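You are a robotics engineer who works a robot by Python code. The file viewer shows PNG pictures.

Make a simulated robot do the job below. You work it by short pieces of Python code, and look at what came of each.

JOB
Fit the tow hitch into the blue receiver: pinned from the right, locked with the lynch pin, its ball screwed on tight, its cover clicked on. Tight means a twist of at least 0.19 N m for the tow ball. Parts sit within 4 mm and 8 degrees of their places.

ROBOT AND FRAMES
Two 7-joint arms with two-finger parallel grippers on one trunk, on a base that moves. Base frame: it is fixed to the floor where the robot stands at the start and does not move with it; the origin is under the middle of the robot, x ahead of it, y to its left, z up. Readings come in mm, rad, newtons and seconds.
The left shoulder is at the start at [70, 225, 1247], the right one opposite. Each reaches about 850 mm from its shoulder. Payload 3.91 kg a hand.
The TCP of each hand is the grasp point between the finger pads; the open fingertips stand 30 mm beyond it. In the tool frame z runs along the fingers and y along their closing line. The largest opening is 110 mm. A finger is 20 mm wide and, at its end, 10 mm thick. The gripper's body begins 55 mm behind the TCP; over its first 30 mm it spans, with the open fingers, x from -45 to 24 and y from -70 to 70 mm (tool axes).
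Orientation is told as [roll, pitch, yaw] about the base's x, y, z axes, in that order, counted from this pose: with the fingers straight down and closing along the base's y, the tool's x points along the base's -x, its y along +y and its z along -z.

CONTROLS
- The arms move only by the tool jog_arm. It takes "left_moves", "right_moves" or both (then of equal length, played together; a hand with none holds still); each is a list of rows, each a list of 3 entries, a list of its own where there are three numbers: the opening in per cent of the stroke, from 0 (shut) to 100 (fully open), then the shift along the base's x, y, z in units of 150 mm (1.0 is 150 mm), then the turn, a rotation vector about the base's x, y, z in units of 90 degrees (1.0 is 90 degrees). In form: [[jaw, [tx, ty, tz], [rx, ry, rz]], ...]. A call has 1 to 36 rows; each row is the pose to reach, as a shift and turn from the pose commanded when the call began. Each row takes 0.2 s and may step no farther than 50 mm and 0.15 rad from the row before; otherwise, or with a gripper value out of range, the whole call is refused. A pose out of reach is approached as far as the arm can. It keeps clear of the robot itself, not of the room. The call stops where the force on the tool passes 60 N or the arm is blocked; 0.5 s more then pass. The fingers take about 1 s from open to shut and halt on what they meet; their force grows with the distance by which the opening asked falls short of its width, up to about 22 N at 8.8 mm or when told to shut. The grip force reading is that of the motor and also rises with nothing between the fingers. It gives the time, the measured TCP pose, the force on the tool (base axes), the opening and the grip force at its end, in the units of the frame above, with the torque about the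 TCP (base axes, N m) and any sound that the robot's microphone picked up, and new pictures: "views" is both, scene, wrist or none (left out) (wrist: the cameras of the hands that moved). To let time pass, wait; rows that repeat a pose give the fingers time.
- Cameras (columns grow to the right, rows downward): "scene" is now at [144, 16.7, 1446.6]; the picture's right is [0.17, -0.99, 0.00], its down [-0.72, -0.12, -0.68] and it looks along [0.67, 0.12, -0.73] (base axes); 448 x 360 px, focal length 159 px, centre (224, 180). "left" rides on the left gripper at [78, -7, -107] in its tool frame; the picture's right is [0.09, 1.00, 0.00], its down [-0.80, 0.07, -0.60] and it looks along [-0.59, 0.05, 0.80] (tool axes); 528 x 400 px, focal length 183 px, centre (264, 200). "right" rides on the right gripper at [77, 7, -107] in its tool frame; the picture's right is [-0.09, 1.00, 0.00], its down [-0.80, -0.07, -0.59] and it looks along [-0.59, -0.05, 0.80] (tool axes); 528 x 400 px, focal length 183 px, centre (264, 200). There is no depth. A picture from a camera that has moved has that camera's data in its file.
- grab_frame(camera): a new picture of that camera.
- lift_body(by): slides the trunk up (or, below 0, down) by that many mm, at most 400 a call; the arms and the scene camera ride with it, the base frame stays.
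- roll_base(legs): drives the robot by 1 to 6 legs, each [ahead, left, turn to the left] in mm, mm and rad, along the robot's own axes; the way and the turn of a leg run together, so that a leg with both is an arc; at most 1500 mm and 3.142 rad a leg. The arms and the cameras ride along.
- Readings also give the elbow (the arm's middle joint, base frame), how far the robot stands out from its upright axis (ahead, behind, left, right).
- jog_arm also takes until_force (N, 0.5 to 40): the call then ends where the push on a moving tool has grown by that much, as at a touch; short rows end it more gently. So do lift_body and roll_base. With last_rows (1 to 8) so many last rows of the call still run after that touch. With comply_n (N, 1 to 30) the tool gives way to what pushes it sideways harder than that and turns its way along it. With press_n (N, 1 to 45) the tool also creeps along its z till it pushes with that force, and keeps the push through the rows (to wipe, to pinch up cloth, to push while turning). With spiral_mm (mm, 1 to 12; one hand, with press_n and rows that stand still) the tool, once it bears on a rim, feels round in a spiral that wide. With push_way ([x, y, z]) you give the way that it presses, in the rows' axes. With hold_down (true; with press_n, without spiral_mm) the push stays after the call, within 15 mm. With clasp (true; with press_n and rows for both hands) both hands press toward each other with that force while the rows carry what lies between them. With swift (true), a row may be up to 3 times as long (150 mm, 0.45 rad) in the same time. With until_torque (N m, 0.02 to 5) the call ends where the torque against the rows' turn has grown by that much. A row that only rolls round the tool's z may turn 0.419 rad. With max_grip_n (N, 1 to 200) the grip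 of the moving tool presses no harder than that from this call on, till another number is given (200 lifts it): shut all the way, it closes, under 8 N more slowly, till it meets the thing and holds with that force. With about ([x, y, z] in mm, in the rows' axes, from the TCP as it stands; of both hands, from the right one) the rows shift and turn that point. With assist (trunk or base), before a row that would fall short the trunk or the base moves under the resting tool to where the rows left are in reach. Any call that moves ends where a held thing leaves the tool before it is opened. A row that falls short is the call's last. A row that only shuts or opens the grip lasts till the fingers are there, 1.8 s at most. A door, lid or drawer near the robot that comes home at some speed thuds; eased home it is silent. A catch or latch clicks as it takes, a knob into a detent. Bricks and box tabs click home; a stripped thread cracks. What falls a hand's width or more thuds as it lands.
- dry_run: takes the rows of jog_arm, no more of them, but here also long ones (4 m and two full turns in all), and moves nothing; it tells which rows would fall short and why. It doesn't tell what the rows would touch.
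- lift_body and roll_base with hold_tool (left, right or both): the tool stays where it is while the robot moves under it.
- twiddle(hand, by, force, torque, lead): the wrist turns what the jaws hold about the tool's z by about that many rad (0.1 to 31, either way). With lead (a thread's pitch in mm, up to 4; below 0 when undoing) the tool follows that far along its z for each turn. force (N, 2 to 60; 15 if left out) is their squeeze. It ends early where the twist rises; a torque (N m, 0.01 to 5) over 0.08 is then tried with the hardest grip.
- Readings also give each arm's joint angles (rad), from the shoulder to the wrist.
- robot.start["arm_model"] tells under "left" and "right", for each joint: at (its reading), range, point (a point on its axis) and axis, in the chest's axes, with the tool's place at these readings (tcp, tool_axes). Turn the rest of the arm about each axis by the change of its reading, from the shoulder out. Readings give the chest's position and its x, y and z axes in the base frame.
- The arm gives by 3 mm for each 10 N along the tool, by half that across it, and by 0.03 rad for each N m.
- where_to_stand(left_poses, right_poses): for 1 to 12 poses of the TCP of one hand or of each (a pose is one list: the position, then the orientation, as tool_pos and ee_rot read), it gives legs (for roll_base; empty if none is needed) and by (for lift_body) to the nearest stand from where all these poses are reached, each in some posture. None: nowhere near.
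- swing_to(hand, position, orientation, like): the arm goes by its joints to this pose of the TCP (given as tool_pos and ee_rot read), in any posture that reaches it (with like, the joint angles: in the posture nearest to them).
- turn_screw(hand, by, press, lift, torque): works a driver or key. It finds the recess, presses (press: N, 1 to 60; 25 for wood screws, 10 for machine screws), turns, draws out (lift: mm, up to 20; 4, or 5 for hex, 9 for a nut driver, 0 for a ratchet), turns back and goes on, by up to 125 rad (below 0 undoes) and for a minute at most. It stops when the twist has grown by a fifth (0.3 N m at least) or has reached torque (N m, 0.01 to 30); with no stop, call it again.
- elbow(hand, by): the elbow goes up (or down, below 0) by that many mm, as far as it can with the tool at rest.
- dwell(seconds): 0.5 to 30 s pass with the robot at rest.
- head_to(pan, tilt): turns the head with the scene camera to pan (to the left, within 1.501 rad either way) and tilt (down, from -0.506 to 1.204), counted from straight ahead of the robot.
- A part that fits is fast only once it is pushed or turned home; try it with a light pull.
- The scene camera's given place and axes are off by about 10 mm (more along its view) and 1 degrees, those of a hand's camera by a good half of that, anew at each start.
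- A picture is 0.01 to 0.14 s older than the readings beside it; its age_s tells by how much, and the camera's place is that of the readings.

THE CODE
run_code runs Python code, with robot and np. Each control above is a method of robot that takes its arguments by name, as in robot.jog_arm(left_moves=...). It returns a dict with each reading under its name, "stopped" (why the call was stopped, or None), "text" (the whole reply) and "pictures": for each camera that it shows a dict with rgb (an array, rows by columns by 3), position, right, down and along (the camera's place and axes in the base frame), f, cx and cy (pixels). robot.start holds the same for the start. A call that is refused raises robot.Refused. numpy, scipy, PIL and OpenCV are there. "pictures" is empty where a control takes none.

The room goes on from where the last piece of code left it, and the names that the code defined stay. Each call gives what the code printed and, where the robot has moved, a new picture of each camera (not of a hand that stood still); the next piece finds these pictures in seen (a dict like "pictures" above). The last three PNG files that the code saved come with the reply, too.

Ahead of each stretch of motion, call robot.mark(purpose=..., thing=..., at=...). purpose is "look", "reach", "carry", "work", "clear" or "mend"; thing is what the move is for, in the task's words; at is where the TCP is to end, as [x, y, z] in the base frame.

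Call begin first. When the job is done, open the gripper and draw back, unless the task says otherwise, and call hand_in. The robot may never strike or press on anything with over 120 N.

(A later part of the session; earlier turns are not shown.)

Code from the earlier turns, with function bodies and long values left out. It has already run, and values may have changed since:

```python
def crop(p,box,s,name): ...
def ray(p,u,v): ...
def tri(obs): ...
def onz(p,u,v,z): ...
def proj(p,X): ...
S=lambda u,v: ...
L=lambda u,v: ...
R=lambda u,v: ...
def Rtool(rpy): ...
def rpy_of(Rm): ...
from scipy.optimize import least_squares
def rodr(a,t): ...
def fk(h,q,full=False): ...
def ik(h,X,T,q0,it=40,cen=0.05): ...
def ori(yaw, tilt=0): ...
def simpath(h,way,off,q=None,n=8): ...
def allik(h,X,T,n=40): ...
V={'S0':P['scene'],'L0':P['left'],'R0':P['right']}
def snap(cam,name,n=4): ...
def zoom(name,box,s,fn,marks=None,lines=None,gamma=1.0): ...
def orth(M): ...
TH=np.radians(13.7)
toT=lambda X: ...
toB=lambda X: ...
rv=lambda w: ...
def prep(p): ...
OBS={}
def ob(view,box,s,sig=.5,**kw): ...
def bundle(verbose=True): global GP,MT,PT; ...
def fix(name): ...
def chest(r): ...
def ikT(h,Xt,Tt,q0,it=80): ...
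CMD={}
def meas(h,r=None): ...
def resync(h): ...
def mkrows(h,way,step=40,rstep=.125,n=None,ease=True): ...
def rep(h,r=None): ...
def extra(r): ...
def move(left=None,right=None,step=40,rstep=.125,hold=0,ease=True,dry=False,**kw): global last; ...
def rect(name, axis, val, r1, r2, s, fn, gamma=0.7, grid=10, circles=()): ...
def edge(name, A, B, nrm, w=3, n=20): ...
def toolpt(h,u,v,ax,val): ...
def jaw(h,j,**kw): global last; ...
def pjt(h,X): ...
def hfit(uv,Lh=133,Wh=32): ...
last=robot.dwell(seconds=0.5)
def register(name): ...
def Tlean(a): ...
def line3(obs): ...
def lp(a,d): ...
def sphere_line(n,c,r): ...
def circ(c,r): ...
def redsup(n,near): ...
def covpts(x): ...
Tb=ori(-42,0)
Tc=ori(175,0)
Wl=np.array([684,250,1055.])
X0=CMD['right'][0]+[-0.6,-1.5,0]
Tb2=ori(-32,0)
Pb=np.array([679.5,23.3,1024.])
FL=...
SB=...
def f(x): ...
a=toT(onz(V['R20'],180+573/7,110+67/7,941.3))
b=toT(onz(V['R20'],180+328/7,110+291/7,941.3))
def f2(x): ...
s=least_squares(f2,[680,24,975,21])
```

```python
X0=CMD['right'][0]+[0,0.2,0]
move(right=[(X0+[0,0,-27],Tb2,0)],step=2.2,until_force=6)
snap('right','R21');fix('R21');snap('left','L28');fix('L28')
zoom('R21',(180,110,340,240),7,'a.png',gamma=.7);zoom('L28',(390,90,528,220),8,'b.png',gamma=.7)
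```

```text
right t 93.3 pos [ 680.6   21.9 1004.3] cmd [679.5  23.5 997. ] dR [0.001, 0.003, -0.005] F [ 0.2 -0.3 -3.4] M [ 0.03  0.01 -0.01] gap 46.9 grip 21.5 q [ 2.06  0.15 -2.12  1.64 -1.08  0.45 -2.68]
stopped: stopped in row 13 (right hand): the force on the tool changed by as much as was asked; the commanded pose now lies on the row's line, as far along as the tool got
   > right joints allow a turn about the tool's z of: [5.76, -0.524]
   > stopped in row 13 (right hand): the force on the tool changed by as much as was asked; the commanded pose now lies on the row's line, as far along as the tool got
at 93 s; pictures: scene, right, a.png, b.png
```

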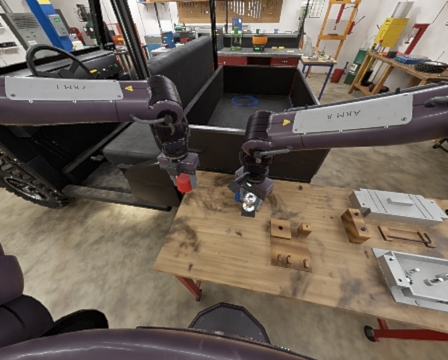

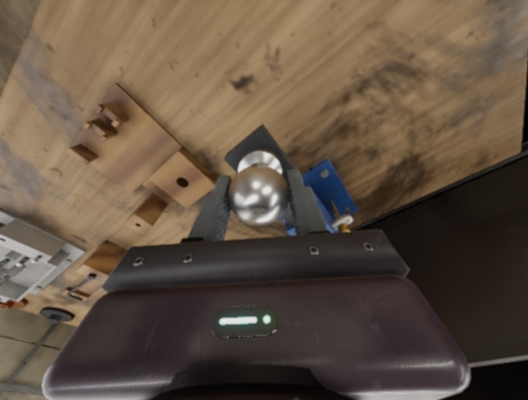

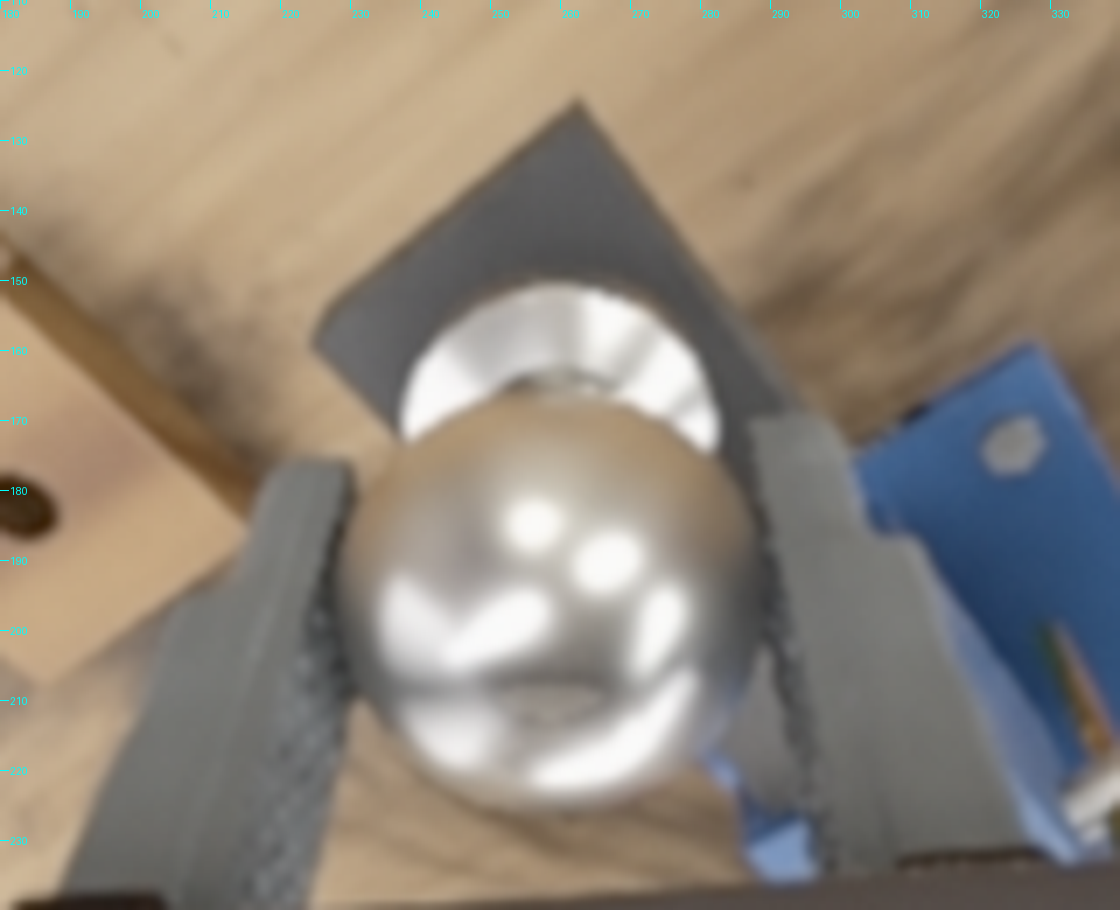

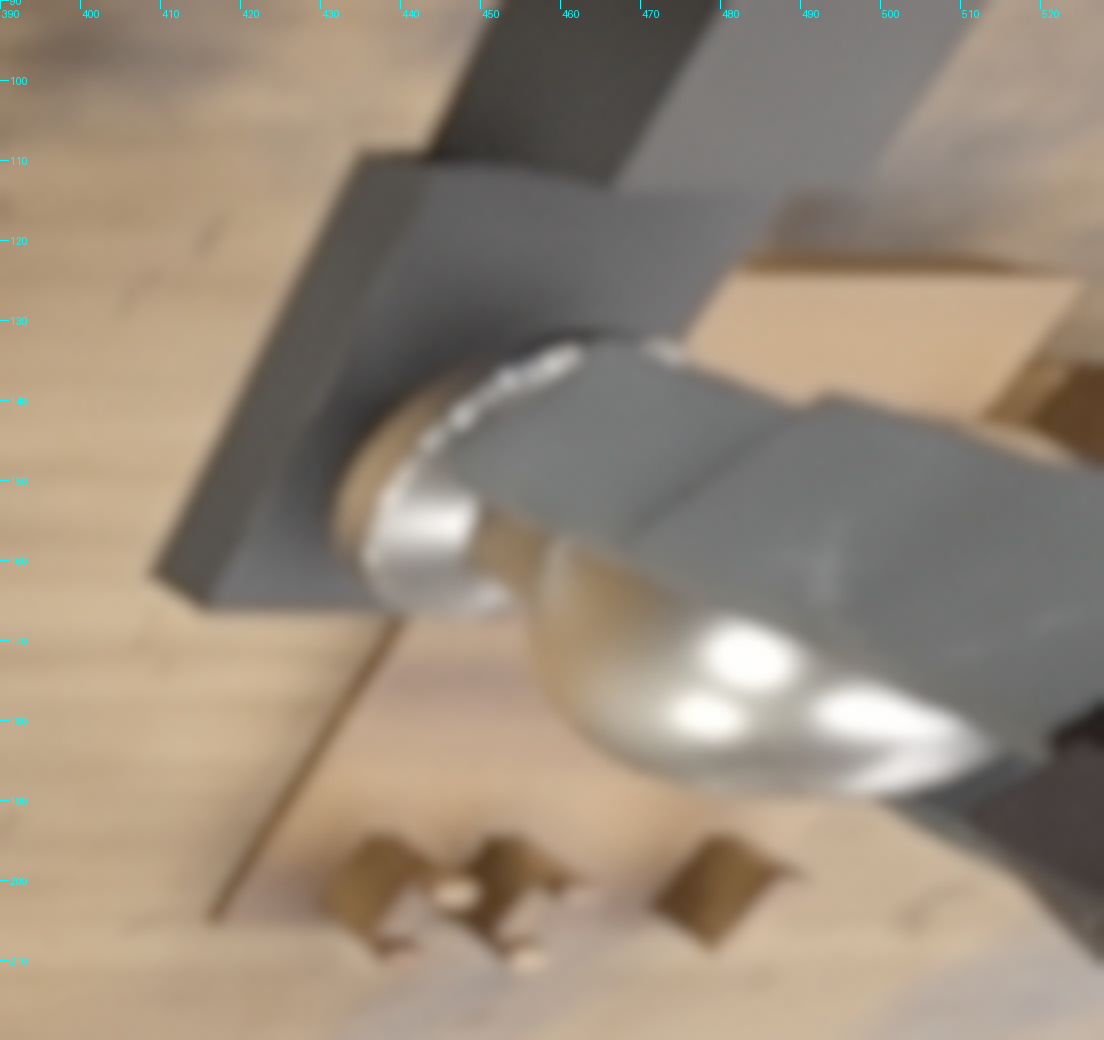

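```python
robot.mark(purpose="work",thing="tow ball",at=toB([680.3,23.8,998.5]).tolist())
YAW=-32.
def turn(by,st,j=0,hold=0,**kw):
    global last,YAW
    n=int(np.ceil(abs(by)/st));rows=[[j,[0,0,0],[0,0,-by*(i+1)/n/(np.pi/2)]] for i in range(n)];rows+=[rows[-1]]*hold
    q0=last['right_joint angles'][6]
    last=robot.jog_arm(right_moves=rows,**kw)
    y=np.degrees(last['right_ee_rot'][2]-TH);e=YAW-np.degrees(last['right_joint angles'][6]-q0);YAW=y+360*round((e-y)/360)
    CMD['right']=[meas('right')[0],ori(YAW,0),j];rep('right');print('yaw',YAW,last['stopped']);extra(last)
turn(5.6,.28,press_n=3,until_torque=.15)
snap('right','R22');fix('R22');snap('left','L29');fix('L29')
zoom('R22',(180,110,340,240),7,'a.png',gamma=.7);zoom('L29',(390,90,528,220),8,'b.png',gamma=.7)
```

```text
right t 97.8 pos [ 679.4   24.  1004.5] cmd [ 679.4   24.  1004.5] dR [-0.0, 0.004, -0.0] F [-0.7  4.1 -2.3] M [-0.06 -0.01  0.05] gap 46.9 grip 21.8 q [ 1.74  0.25 -1.71  1.54 -1.48  0.16  2.75]
yaw -353.1881109343165 None
   > right joints allow a turn about the tool's z of: [0.175, -6.109]
at 98 s; pictures: scene, right, a.png, b.png
```

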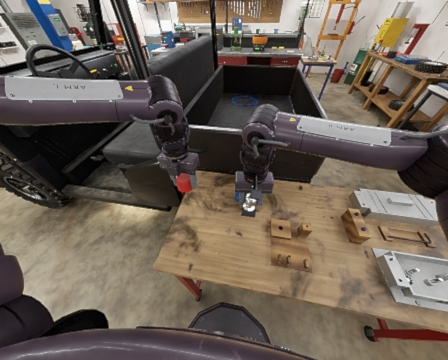

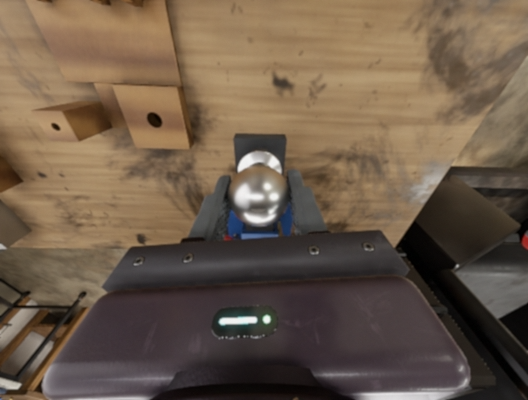

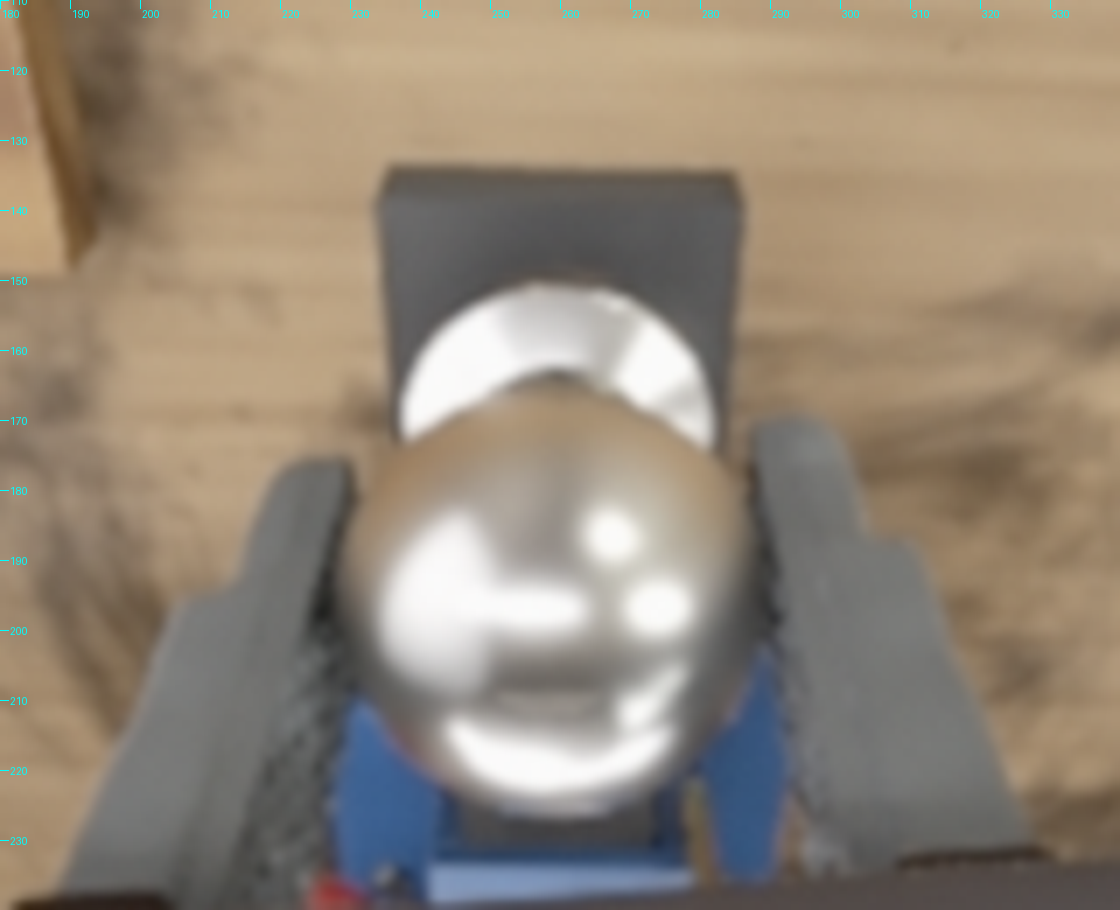

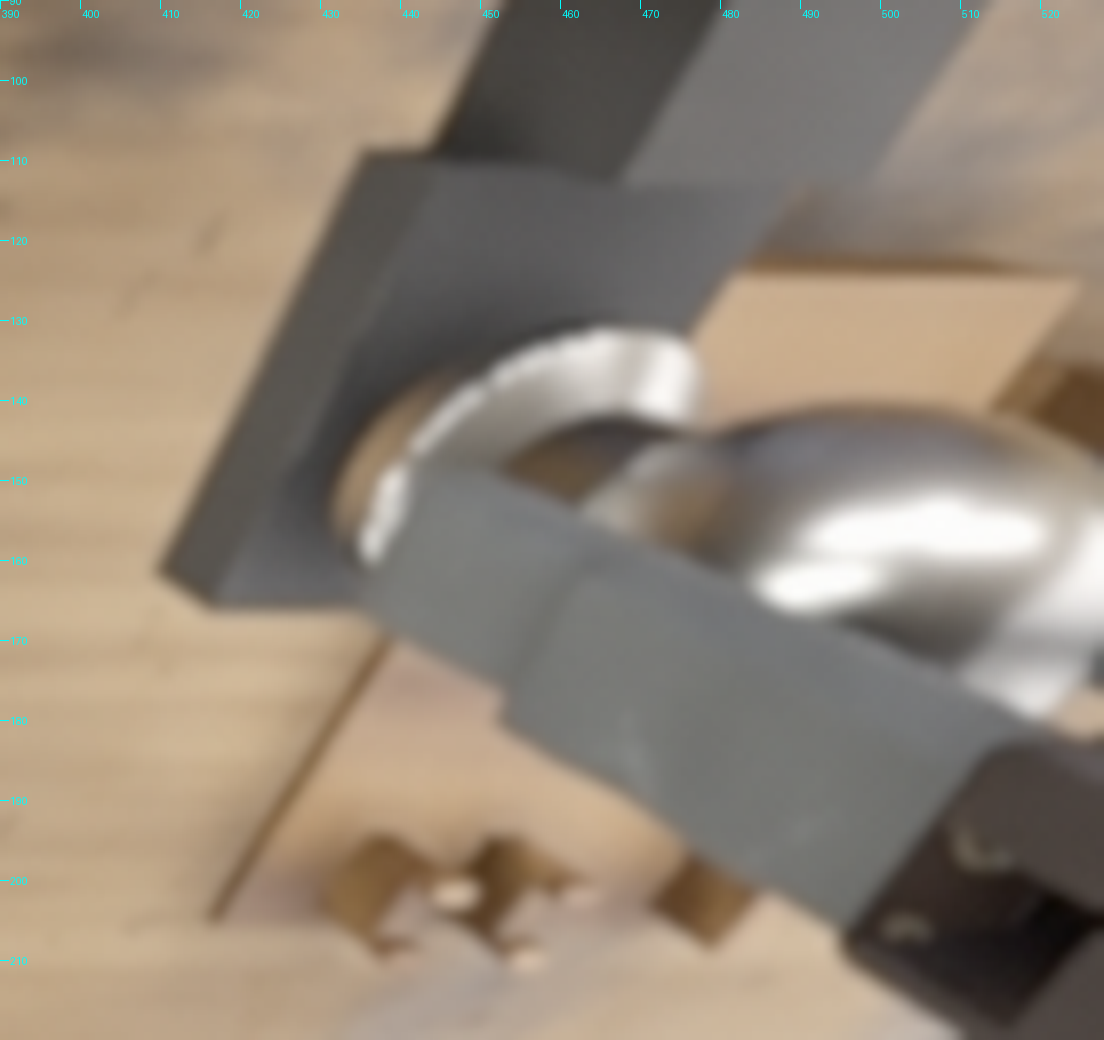

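```python
def rewind(by,shift=(0,0,0)):
    global last,YAW
    n=int(np.ceil(by/.4));sh=(toB(shift)/150).tolist()
    rows=[[51,[0,0,0],[0,0,0]],[51,sh,[0,0,0]]]+[[51,sh,[0,0,by*(i+1)/n/(np.pi/2)]] for i in range(n)]+[[0,sh,[0,0,by/(np.pi/2)]]]
    last=robot.jog_arm(right_moves=rows);YAW+=np.degrees(by);CMD['right']=[meas('right')[0],ori(YAW,0),0];rep('right');print(last['stopped']);extra(last)
rewind(5.6,(0,0.7,0))
snap('left','L30');fix('L30');snap('right','R23');fix('R23')
assert last['stopped'] is None and 44<last['right_finger_gap']<49
turn(5.6,.2,press_n=6,until_torque=.17)
snap('right','R24');fix('R24');snap('left','L31');fix('L31')
zoom('L30',(390,90,528,220),8,'a.png',gamma=.7);zoom('L31',(390,90,528,220),8,'b.png',gamma=.7)
```

```text
right t 103.8 pos [ 678.4   22.1 1003.2] cmd [ 678.4   22.1 1003.2] dR [-0.002, 0.007, 0.009] F [-1.3 -3.2  0.7] M [-0.06  0.1   0.02] gap 46.2 grip 22.1 q [ 2.22  0.05 -2.33  1.68 -0.79  0.58 -2.54]
None
   > right joints allow a turn about the tool's z of: [5.76, -0.524]
right t 109.8 pos [ 679.2   25.4 1000.3] cmd [ 679.2   25.4 1000.3] dR [0.011, -0.002, 0.0] F [-0.9  3.3  5. ] M [0.24 0.03 0.05] gap 46.5 grip 21.2 q [ 1.71  0.26 -1.69  1.54 -1.48  0.14  2.74]
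yaw -352.67244891869876 None
   > right joints allow a turn about the tool's z of: [0.175, -6.109]
at 110 s; pictures: scene, right, a.png, b.png
```

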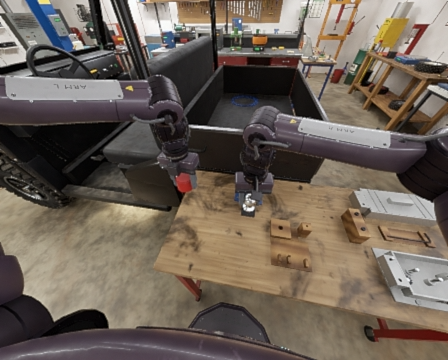

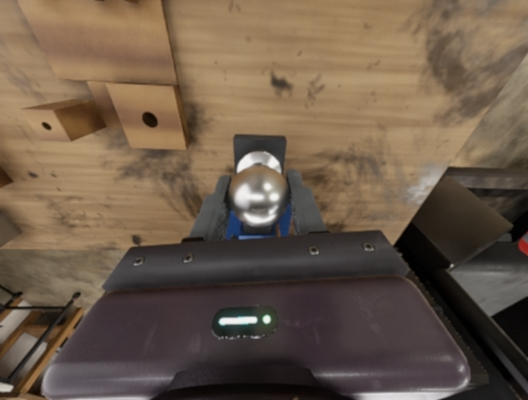

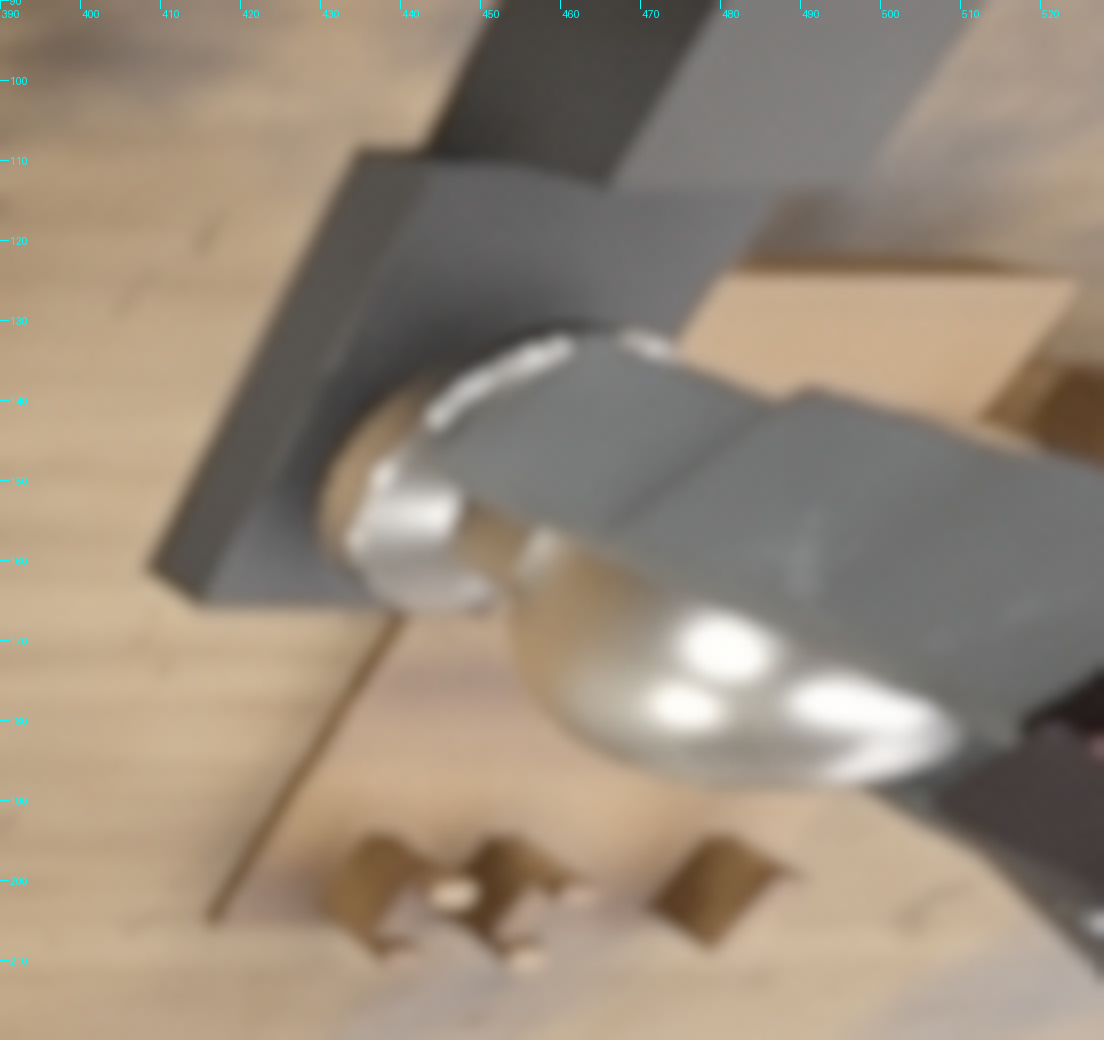

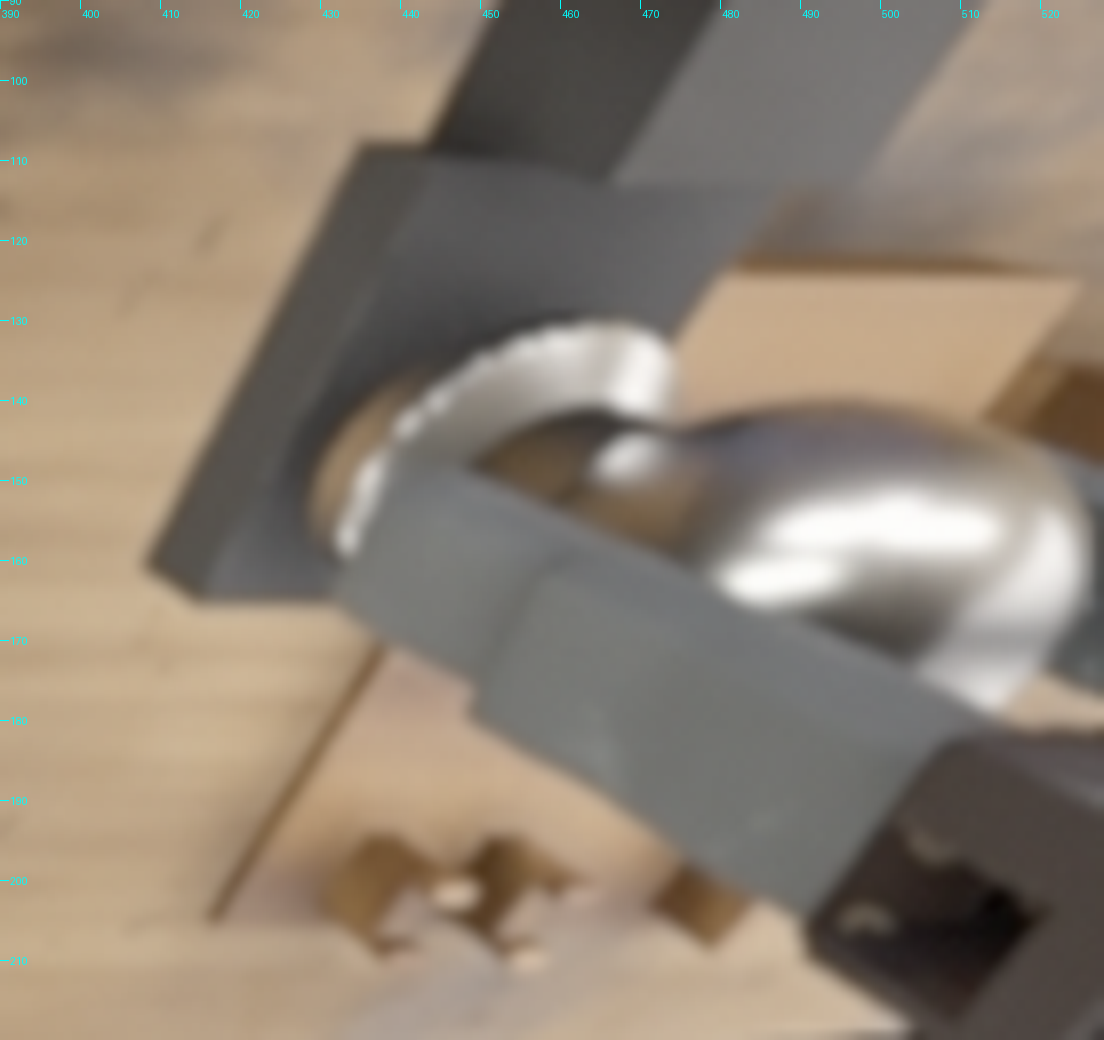

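```python
rewind(5.6,(0,0,0))
assert last['stopped'] is None and 44<last['right_finger_gap']<49
turn(5.6,.16,press_n=4,until_torque=.25)
snap('right','R25');fix('R25');snap('left','L32');fix('L32')
zoom('L32',(390,90,528,220),8,'b.png',gamma=.7)
```

```text
right t 115.7 pos [681.   22.9 997.9] cmd [681.   22.9 997.9] dR [-0.001, 0.004, 0.0] F [-1.7 -0.4  1.2] M [ 0.04  0.   -0.03] gap 47.1 grip 21.8 q [ 2.19  0.06 -2.31  1.67 -0.83  0.55 -2.56]
None
   > right joints allow a turn about the tool's z of: [5.76, -0.524]
right t 123.1 pos [679.2  24.9 996. ] cmd [679.2  24.9 996. ] dR [0.005, 0.008, -0.0] F [-4.7  1.5  3. ] M [0.31 0.02 0.03] gap 46.5 grip 20.3 q [ 1.7   0.25 -1.7   1.53 -1.48  0.14  2.73]
yaw -352.6151531391857 None
   > right joints allow a turn about the tool's z of: [0.175, -6.109]
at 123 s; pictures: scene, right, b.png
```

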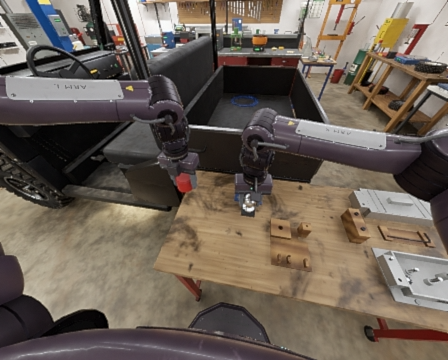

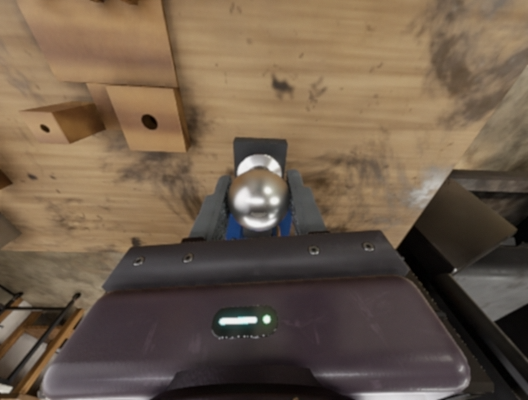

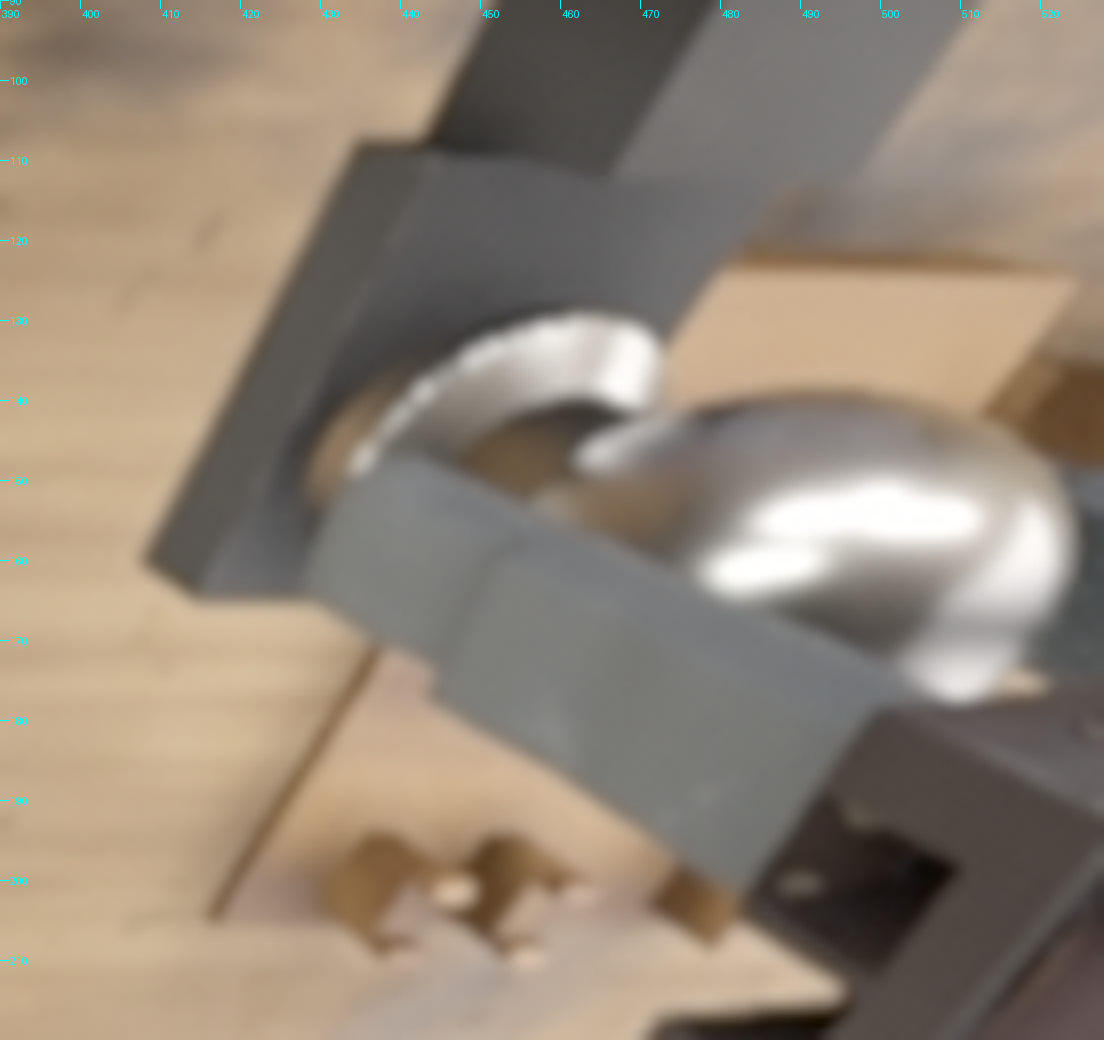

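```python
rewind(5.6,(-0.7,0,2))
assert last['stopped'] is None and 44<last['right_finger_gap']<49
turn(5.6,.16,press_n=3,until_torque=.27)
snap('right','R26');fix('R26');snap('left','L33');fix('L33')
zoom('L33',(390,90,528,220),8,'b.png',gamma=.7)
```

```text
right t 129.5 pos [680.2  23.8 994.9] cmd [680.2  23.8 994.9] dR [-0.003, 0.001, -0.004] F [2.4 0.6 0.6] M [ 0.   -0.04 -0.04] gap 46.9 grip 22.0 q [ 2.19  0.06 -2.31  1.68 -0.82  0.54 -2.55]
None
   > right joints allow a turn about the tool's z of: [5.76, -0.524]
right t 137.0 pos [678.9  24.6 993. ] cmd [678.9  24.6 993. ] dR [0.003, 0.007, -0.0] F [-2.1  2.5  1.4] M [0.26 0.07 0.03] gap 46.6 grip 20.7 q [ 1.7   0.25 -1.7   1.53 -1.48  0.13  2.74]
yaw -353.13081515480343 None
   > right joints allow a turn about the tool's z of: [0.175, -6.109]
at 137 s; pictures: scene, b.png
```

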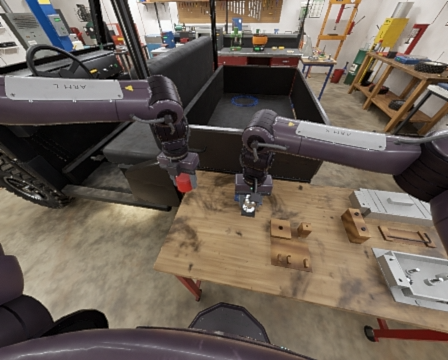

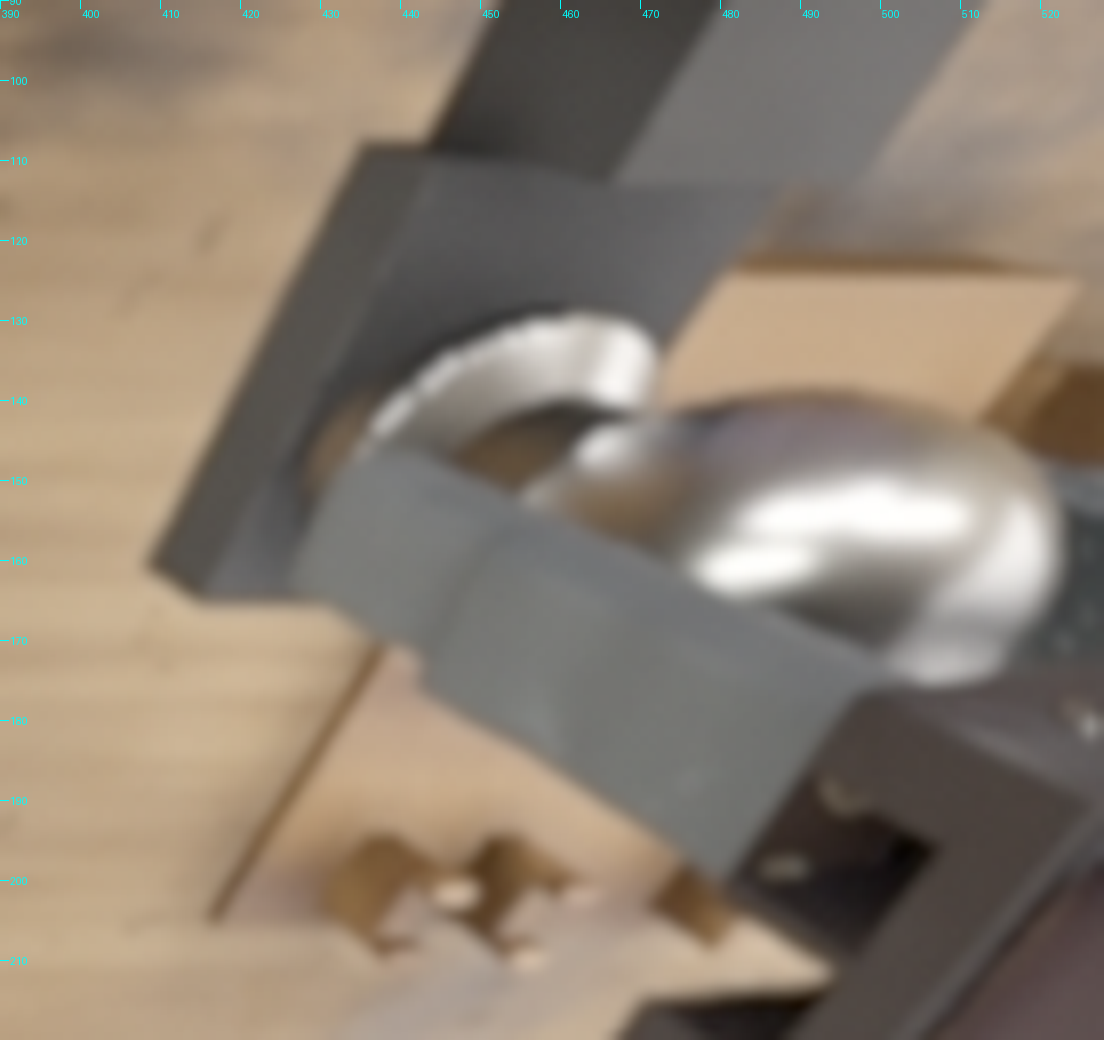

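```python
def ballz(n,uv):
    o,d=ray(V[n],390+uv[0]/8,90+uv[1]/8)
    return least_squares(lambda z:np.linalg.norm(np.cross(toB([679.5,24.5,z[0]])-o,d))-23.4,[990]).x
for n,uv,c in [('L31',(1093,555),(200,603)),('L32',(1075,545),(197,600)),('L33',(1062,540),(201,603))]:
    o,d=ray(V[n],390+c[0]/8,90+c[1]/8);o=toT(o);d=toT(d)
    print(n,ballz(n,uv),'plate corner',o+d*(49.5-o[1])/d[1])
zoom('R25',(200,120,320,245),8,'a.png',gamma=.7);zoom('R26',(200,120,320,245),8,'b.png',gamma=.7)
```

```text
L31 [992.77] plate corner [652.96  49.5  941.72]
L32 [991.47] plate corner [653.3   49.5  941.71]
L33 [989.93] plate corner [653.65  49.5  942.34]
at 137 s; pictures: a.png, b.png
```

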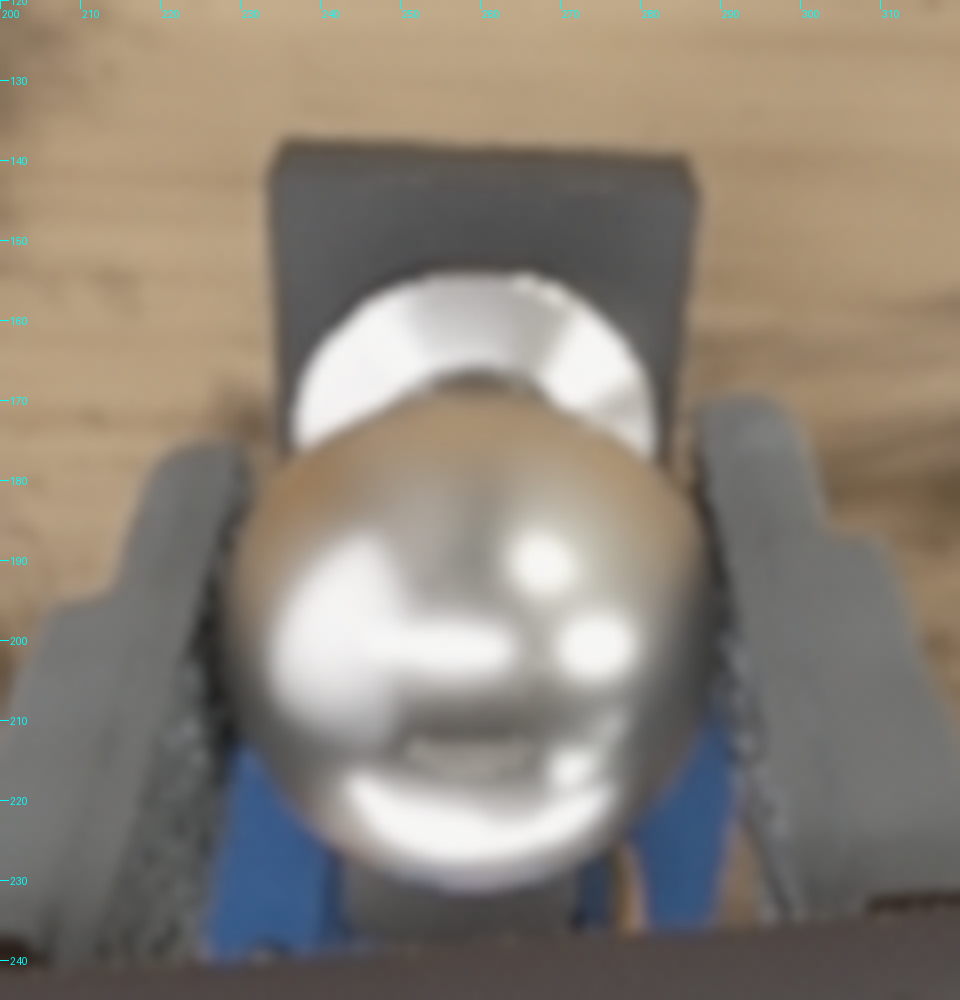

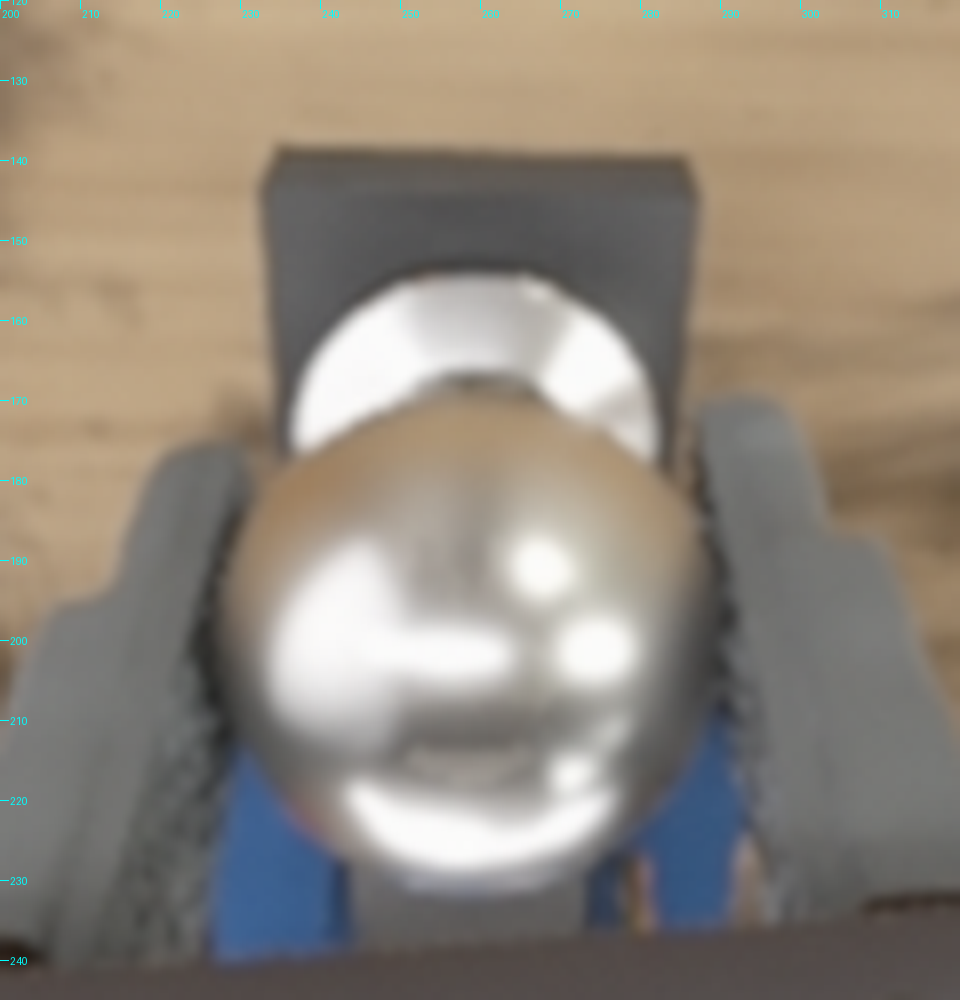

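```python
rewind(5.6,(0,0,3.5))
assert last['stopped'] is None and 44<last['right_finger_gap']<49
turn(5.6,.16,press_n=3,until_torque=.27)
snap('right','R27');fix('R27');snap('left','L34');fix('L34')
zoom('L34',(390,90,528,220),8,'b.png',gamma=.7)
```

```text
right t 142.2 pos [681.1  23.6 996.3] cmd [681.1  23.6 996.3] dR [0.002, 0.003, 0.001] F [1.7 0.4 2.1] M [ 0.02 -0.01 -0.02] gap 47.1 grip 21.8 q [ 2.21  0.04 -2.34  1.68 -0.78  0.55 -2.52]
None
   > right joints allow a turn about the tool's z of: [5.76, -0.524]
right t 146.6 pos [679.7  23.3 994.1] cmd [679.7  23.3 994.1] dR [-0.003, 0.001, -0.0] F [ 0.3 -0.9  0.2] M [ 0.05 -0.   -0.27] gap 46.4 grip 20.3 q [ 1.84  0.22 -1.88  1.58 -1.32  0.26  0.09]
yaw -197.80195689483728 stopped in row 19 (right hand): the torque grew by the amount asked; the commanded pose is now the measured one
   > right joints allow a turn about the tool's z of: [2.967, -3.491]
   > stopped in row 19 (right hand): the torque grew by the amount asked; the commanded pose is now the measured one
at 147 s; pictures: scene, right, b.png
```

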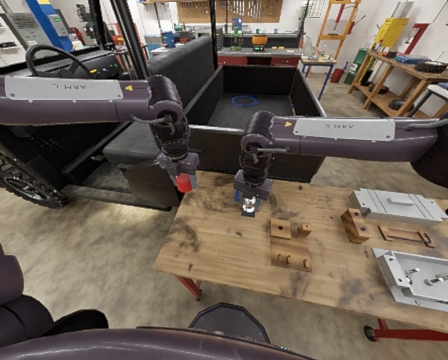

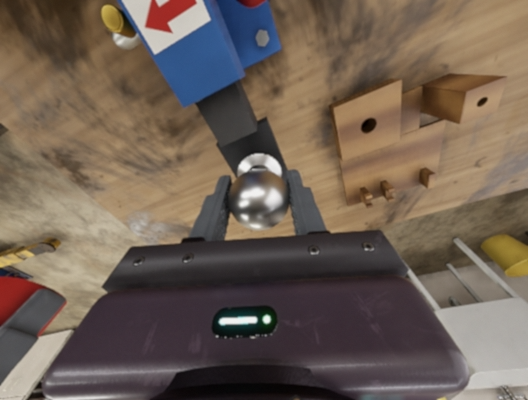

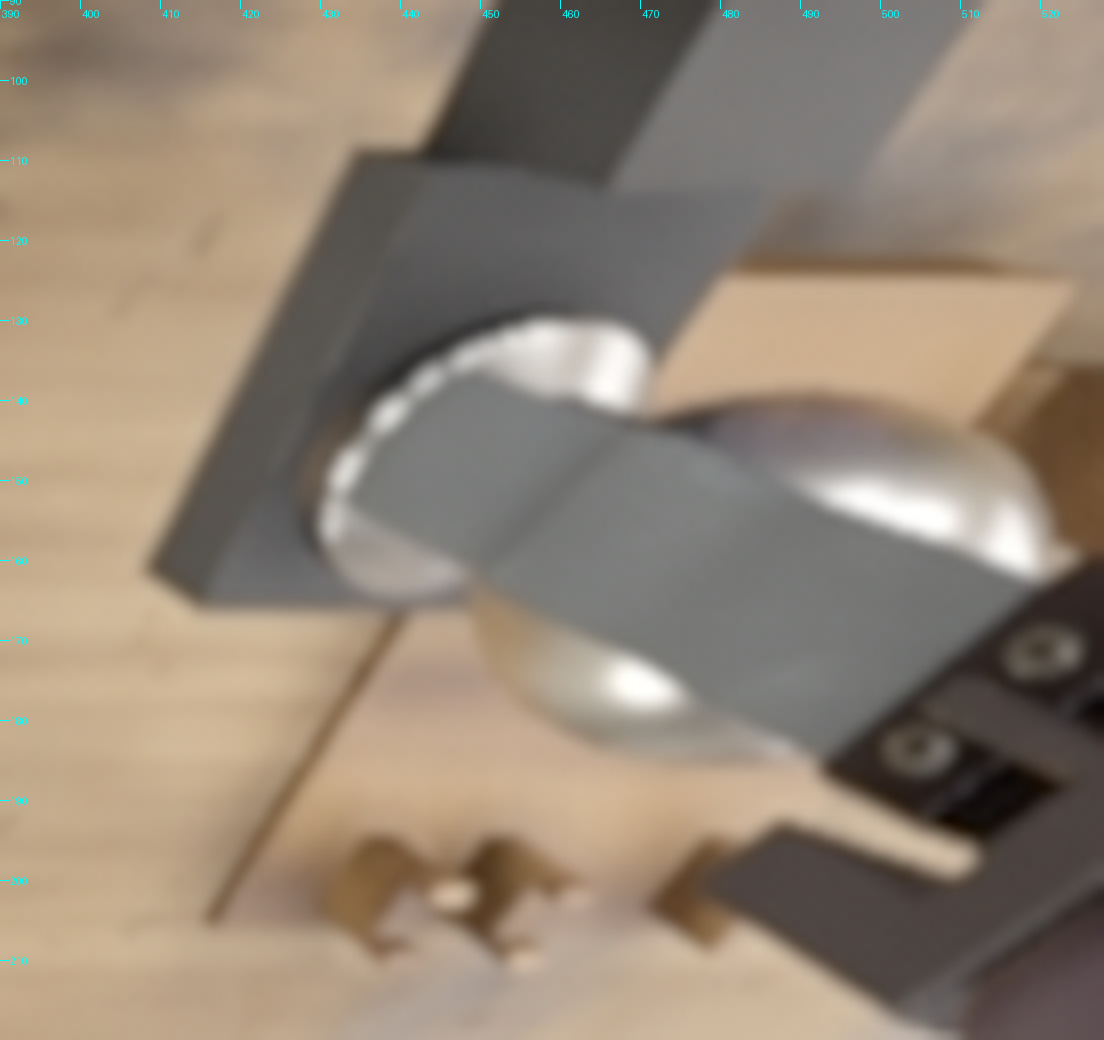

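```python
turn(0.05,.0125,hold=2,until_torque=.7)
print(last['text'])
```

```text
right t 147.9 pos [679.   24.9 993.9] cmd [679.   24.9 993.9] dR [0.0, 0.006, 0.0] F [-0.5  0.5 -1.2] M [ 0.   -0.02  0.24] gap 46.4 grip 20.4 q [ 1.92  0.2  -1.97  1.59 -1.24  0.33  0.15]
yaw -198.83328092607275 None
   > left_mean force: [-0.02, 0.02, -0.17]
   > right_mean force: [-0.57, 0.1, -1.04]
   > right joints allow a turn about the tool's z of: [2.793, -3.491]
time: 147.9
left_tool_pos: [604.3, 404.6, 1054.5]
left_ee_rot: [0.002, -0.002, -2.992]
left_contact_force: [-0.3, 0.9, 0.7]
left_mean force: [-0.02, 0.02, -0.17]
left_wrist_torque: [0.01, 0.03, -0.01]
left_finger_gap: 55.9
left_grasp_force: 22.0
left_joint angles: [2.18, 0.707, -2.142, 1.813, -1.316, 0.401, -0.642]
left_elbow: [351.7, 544.3, 1372.9]
right_tool_pos: [653.8, 185.0, 993.9]
right_ee_rot: [0.002, -0.006, 3.052]
right_contact_force: [-0.6, 0.4, -1.2]
right_mean force: [-0.57, 0.1, -1.04]
right_wrist_torque: [0.01, -0.02, 0.24]
right_finger_gap: 46.4
right_grasp_force: 20.4
right_joint angles: [1.916, 0.199, -1.969, 1.595, -1.236, 0.332, 0.15]
right_elbow: [594.1, -91.3, 1338.7]
right joints allow a turn about the tool's z of: [2.793, -3.491]
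trunk travel left (down, up): [-741.0, 199.0]
robot x, y, heading: [181.9, 82.7, 0.247]
stands out: [588.0, 265.0, 487.0, 334.0]
chest position: [191.1, 83.4, 1245.6]
chest axes: [[0.9696, 0.2448, -0.0045], [-0.2448, 0.9696, -0.001], [0.0041, 0.0021, 1.0]]
head pan, tilt: [0.171, 0.817]
at 148 s; pictures: scene
```

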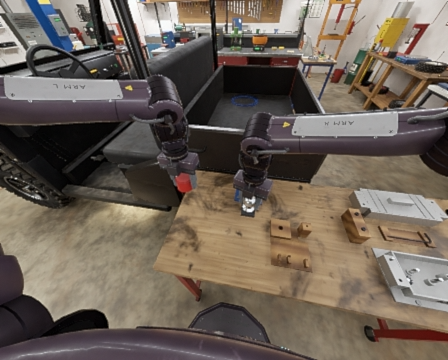

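```python
turn(0.04,.008,hold=2,until_torque=.15)
```

```text
right t 149.8 pos [679.   24.8 993.9] cmd [679.   24.8 993.9] dR [-0.002, 0.003, 0.0] F [ 1.3  3.7 -3. ] M [ 0.02 -0.03  0.32] gap 46.4 grip 20.7 q [ 1.93  0.2  -1.98  1.61 -1.23  0.33  0.2 ]
yaw -201.18240788610913 None
   > left_mean force: [-0.49, 0.17, 0.04]
   > right_mean force: [0.29, 3.2, -3.3]
   > right joints allow a turn about the tool's z of: [2.793, -3.491]
at 150 s; pictures: scene
```

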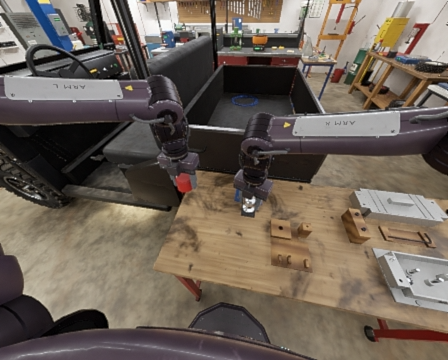

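```python
Wr=np.array([715,-200,1075.])
robot.mark(purpose="clear",thing="tow ball",at=toB(Wr).tolist())
jaw('right',58)
X0,T0_,_=CMD['right']
move(right=[(X0+[0,0,55],T0_,62),(X0+[8,-50,78],ori(-195,0),70),(Wr,ori(-175,0),70)],step=38)
snap('left','L35');fix('L35');snap('right','R28');fix('R28');snap('scene','S12');fix('S12')
zoom('L35',(380,0,528,210),6,'a.png',gamma=.7,lines=[sphere_line('L35',[679.6,24.5,989],23.4)],marks=list(PT.values()))
zoom('R28',(0,0,220,230),5,'b.png',gamma=.7,lines=[sphere_line('R28',[679.6,24.5,989],23.4)],marks=list(PT.values()))
rect('R28','v',-39.5,(775,835),(965,920),14,'c.png',grid=5)
```

```text
right t 152.0 pos [678.7  25.4 993.6] cmd [679.   24.8 993.9] dR [-0.002, 0.004, -0.007] F [ 0.5 -0.2 -0.2] M [ 0.01 -0.    0.  ] gap 63.5 grip 0.1 q [ 1.92  0.19 -1.98  1.6  -1.23  0.33  0.2 ]
None
   > left_mean force: [0.05, -0.39, -0.24]
   > right_mean force: [0.03, 0.46, -0.33]
   > right joints allow a turn about the tool's z of: [2.793, -3.491]
right t 154.9 pos [ 714.9 -201.  1073.9] cmd [ 715. -200. 1075.] dR [0.002, 0.004, -0.011] F [-0.8  0.4 -0.4] M [0.03 0.   0.01] gap 77.8 grip 0.1 q [ 2.33  0.62 -2.37  1.7  -1.2   0.55 -0.7 ]
stopped: None
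   > right joints allow a turn about the tool's z of: [3.665, -2.269]
at 155 s; pictures: scene, right, a.png, b.png, c.png
```

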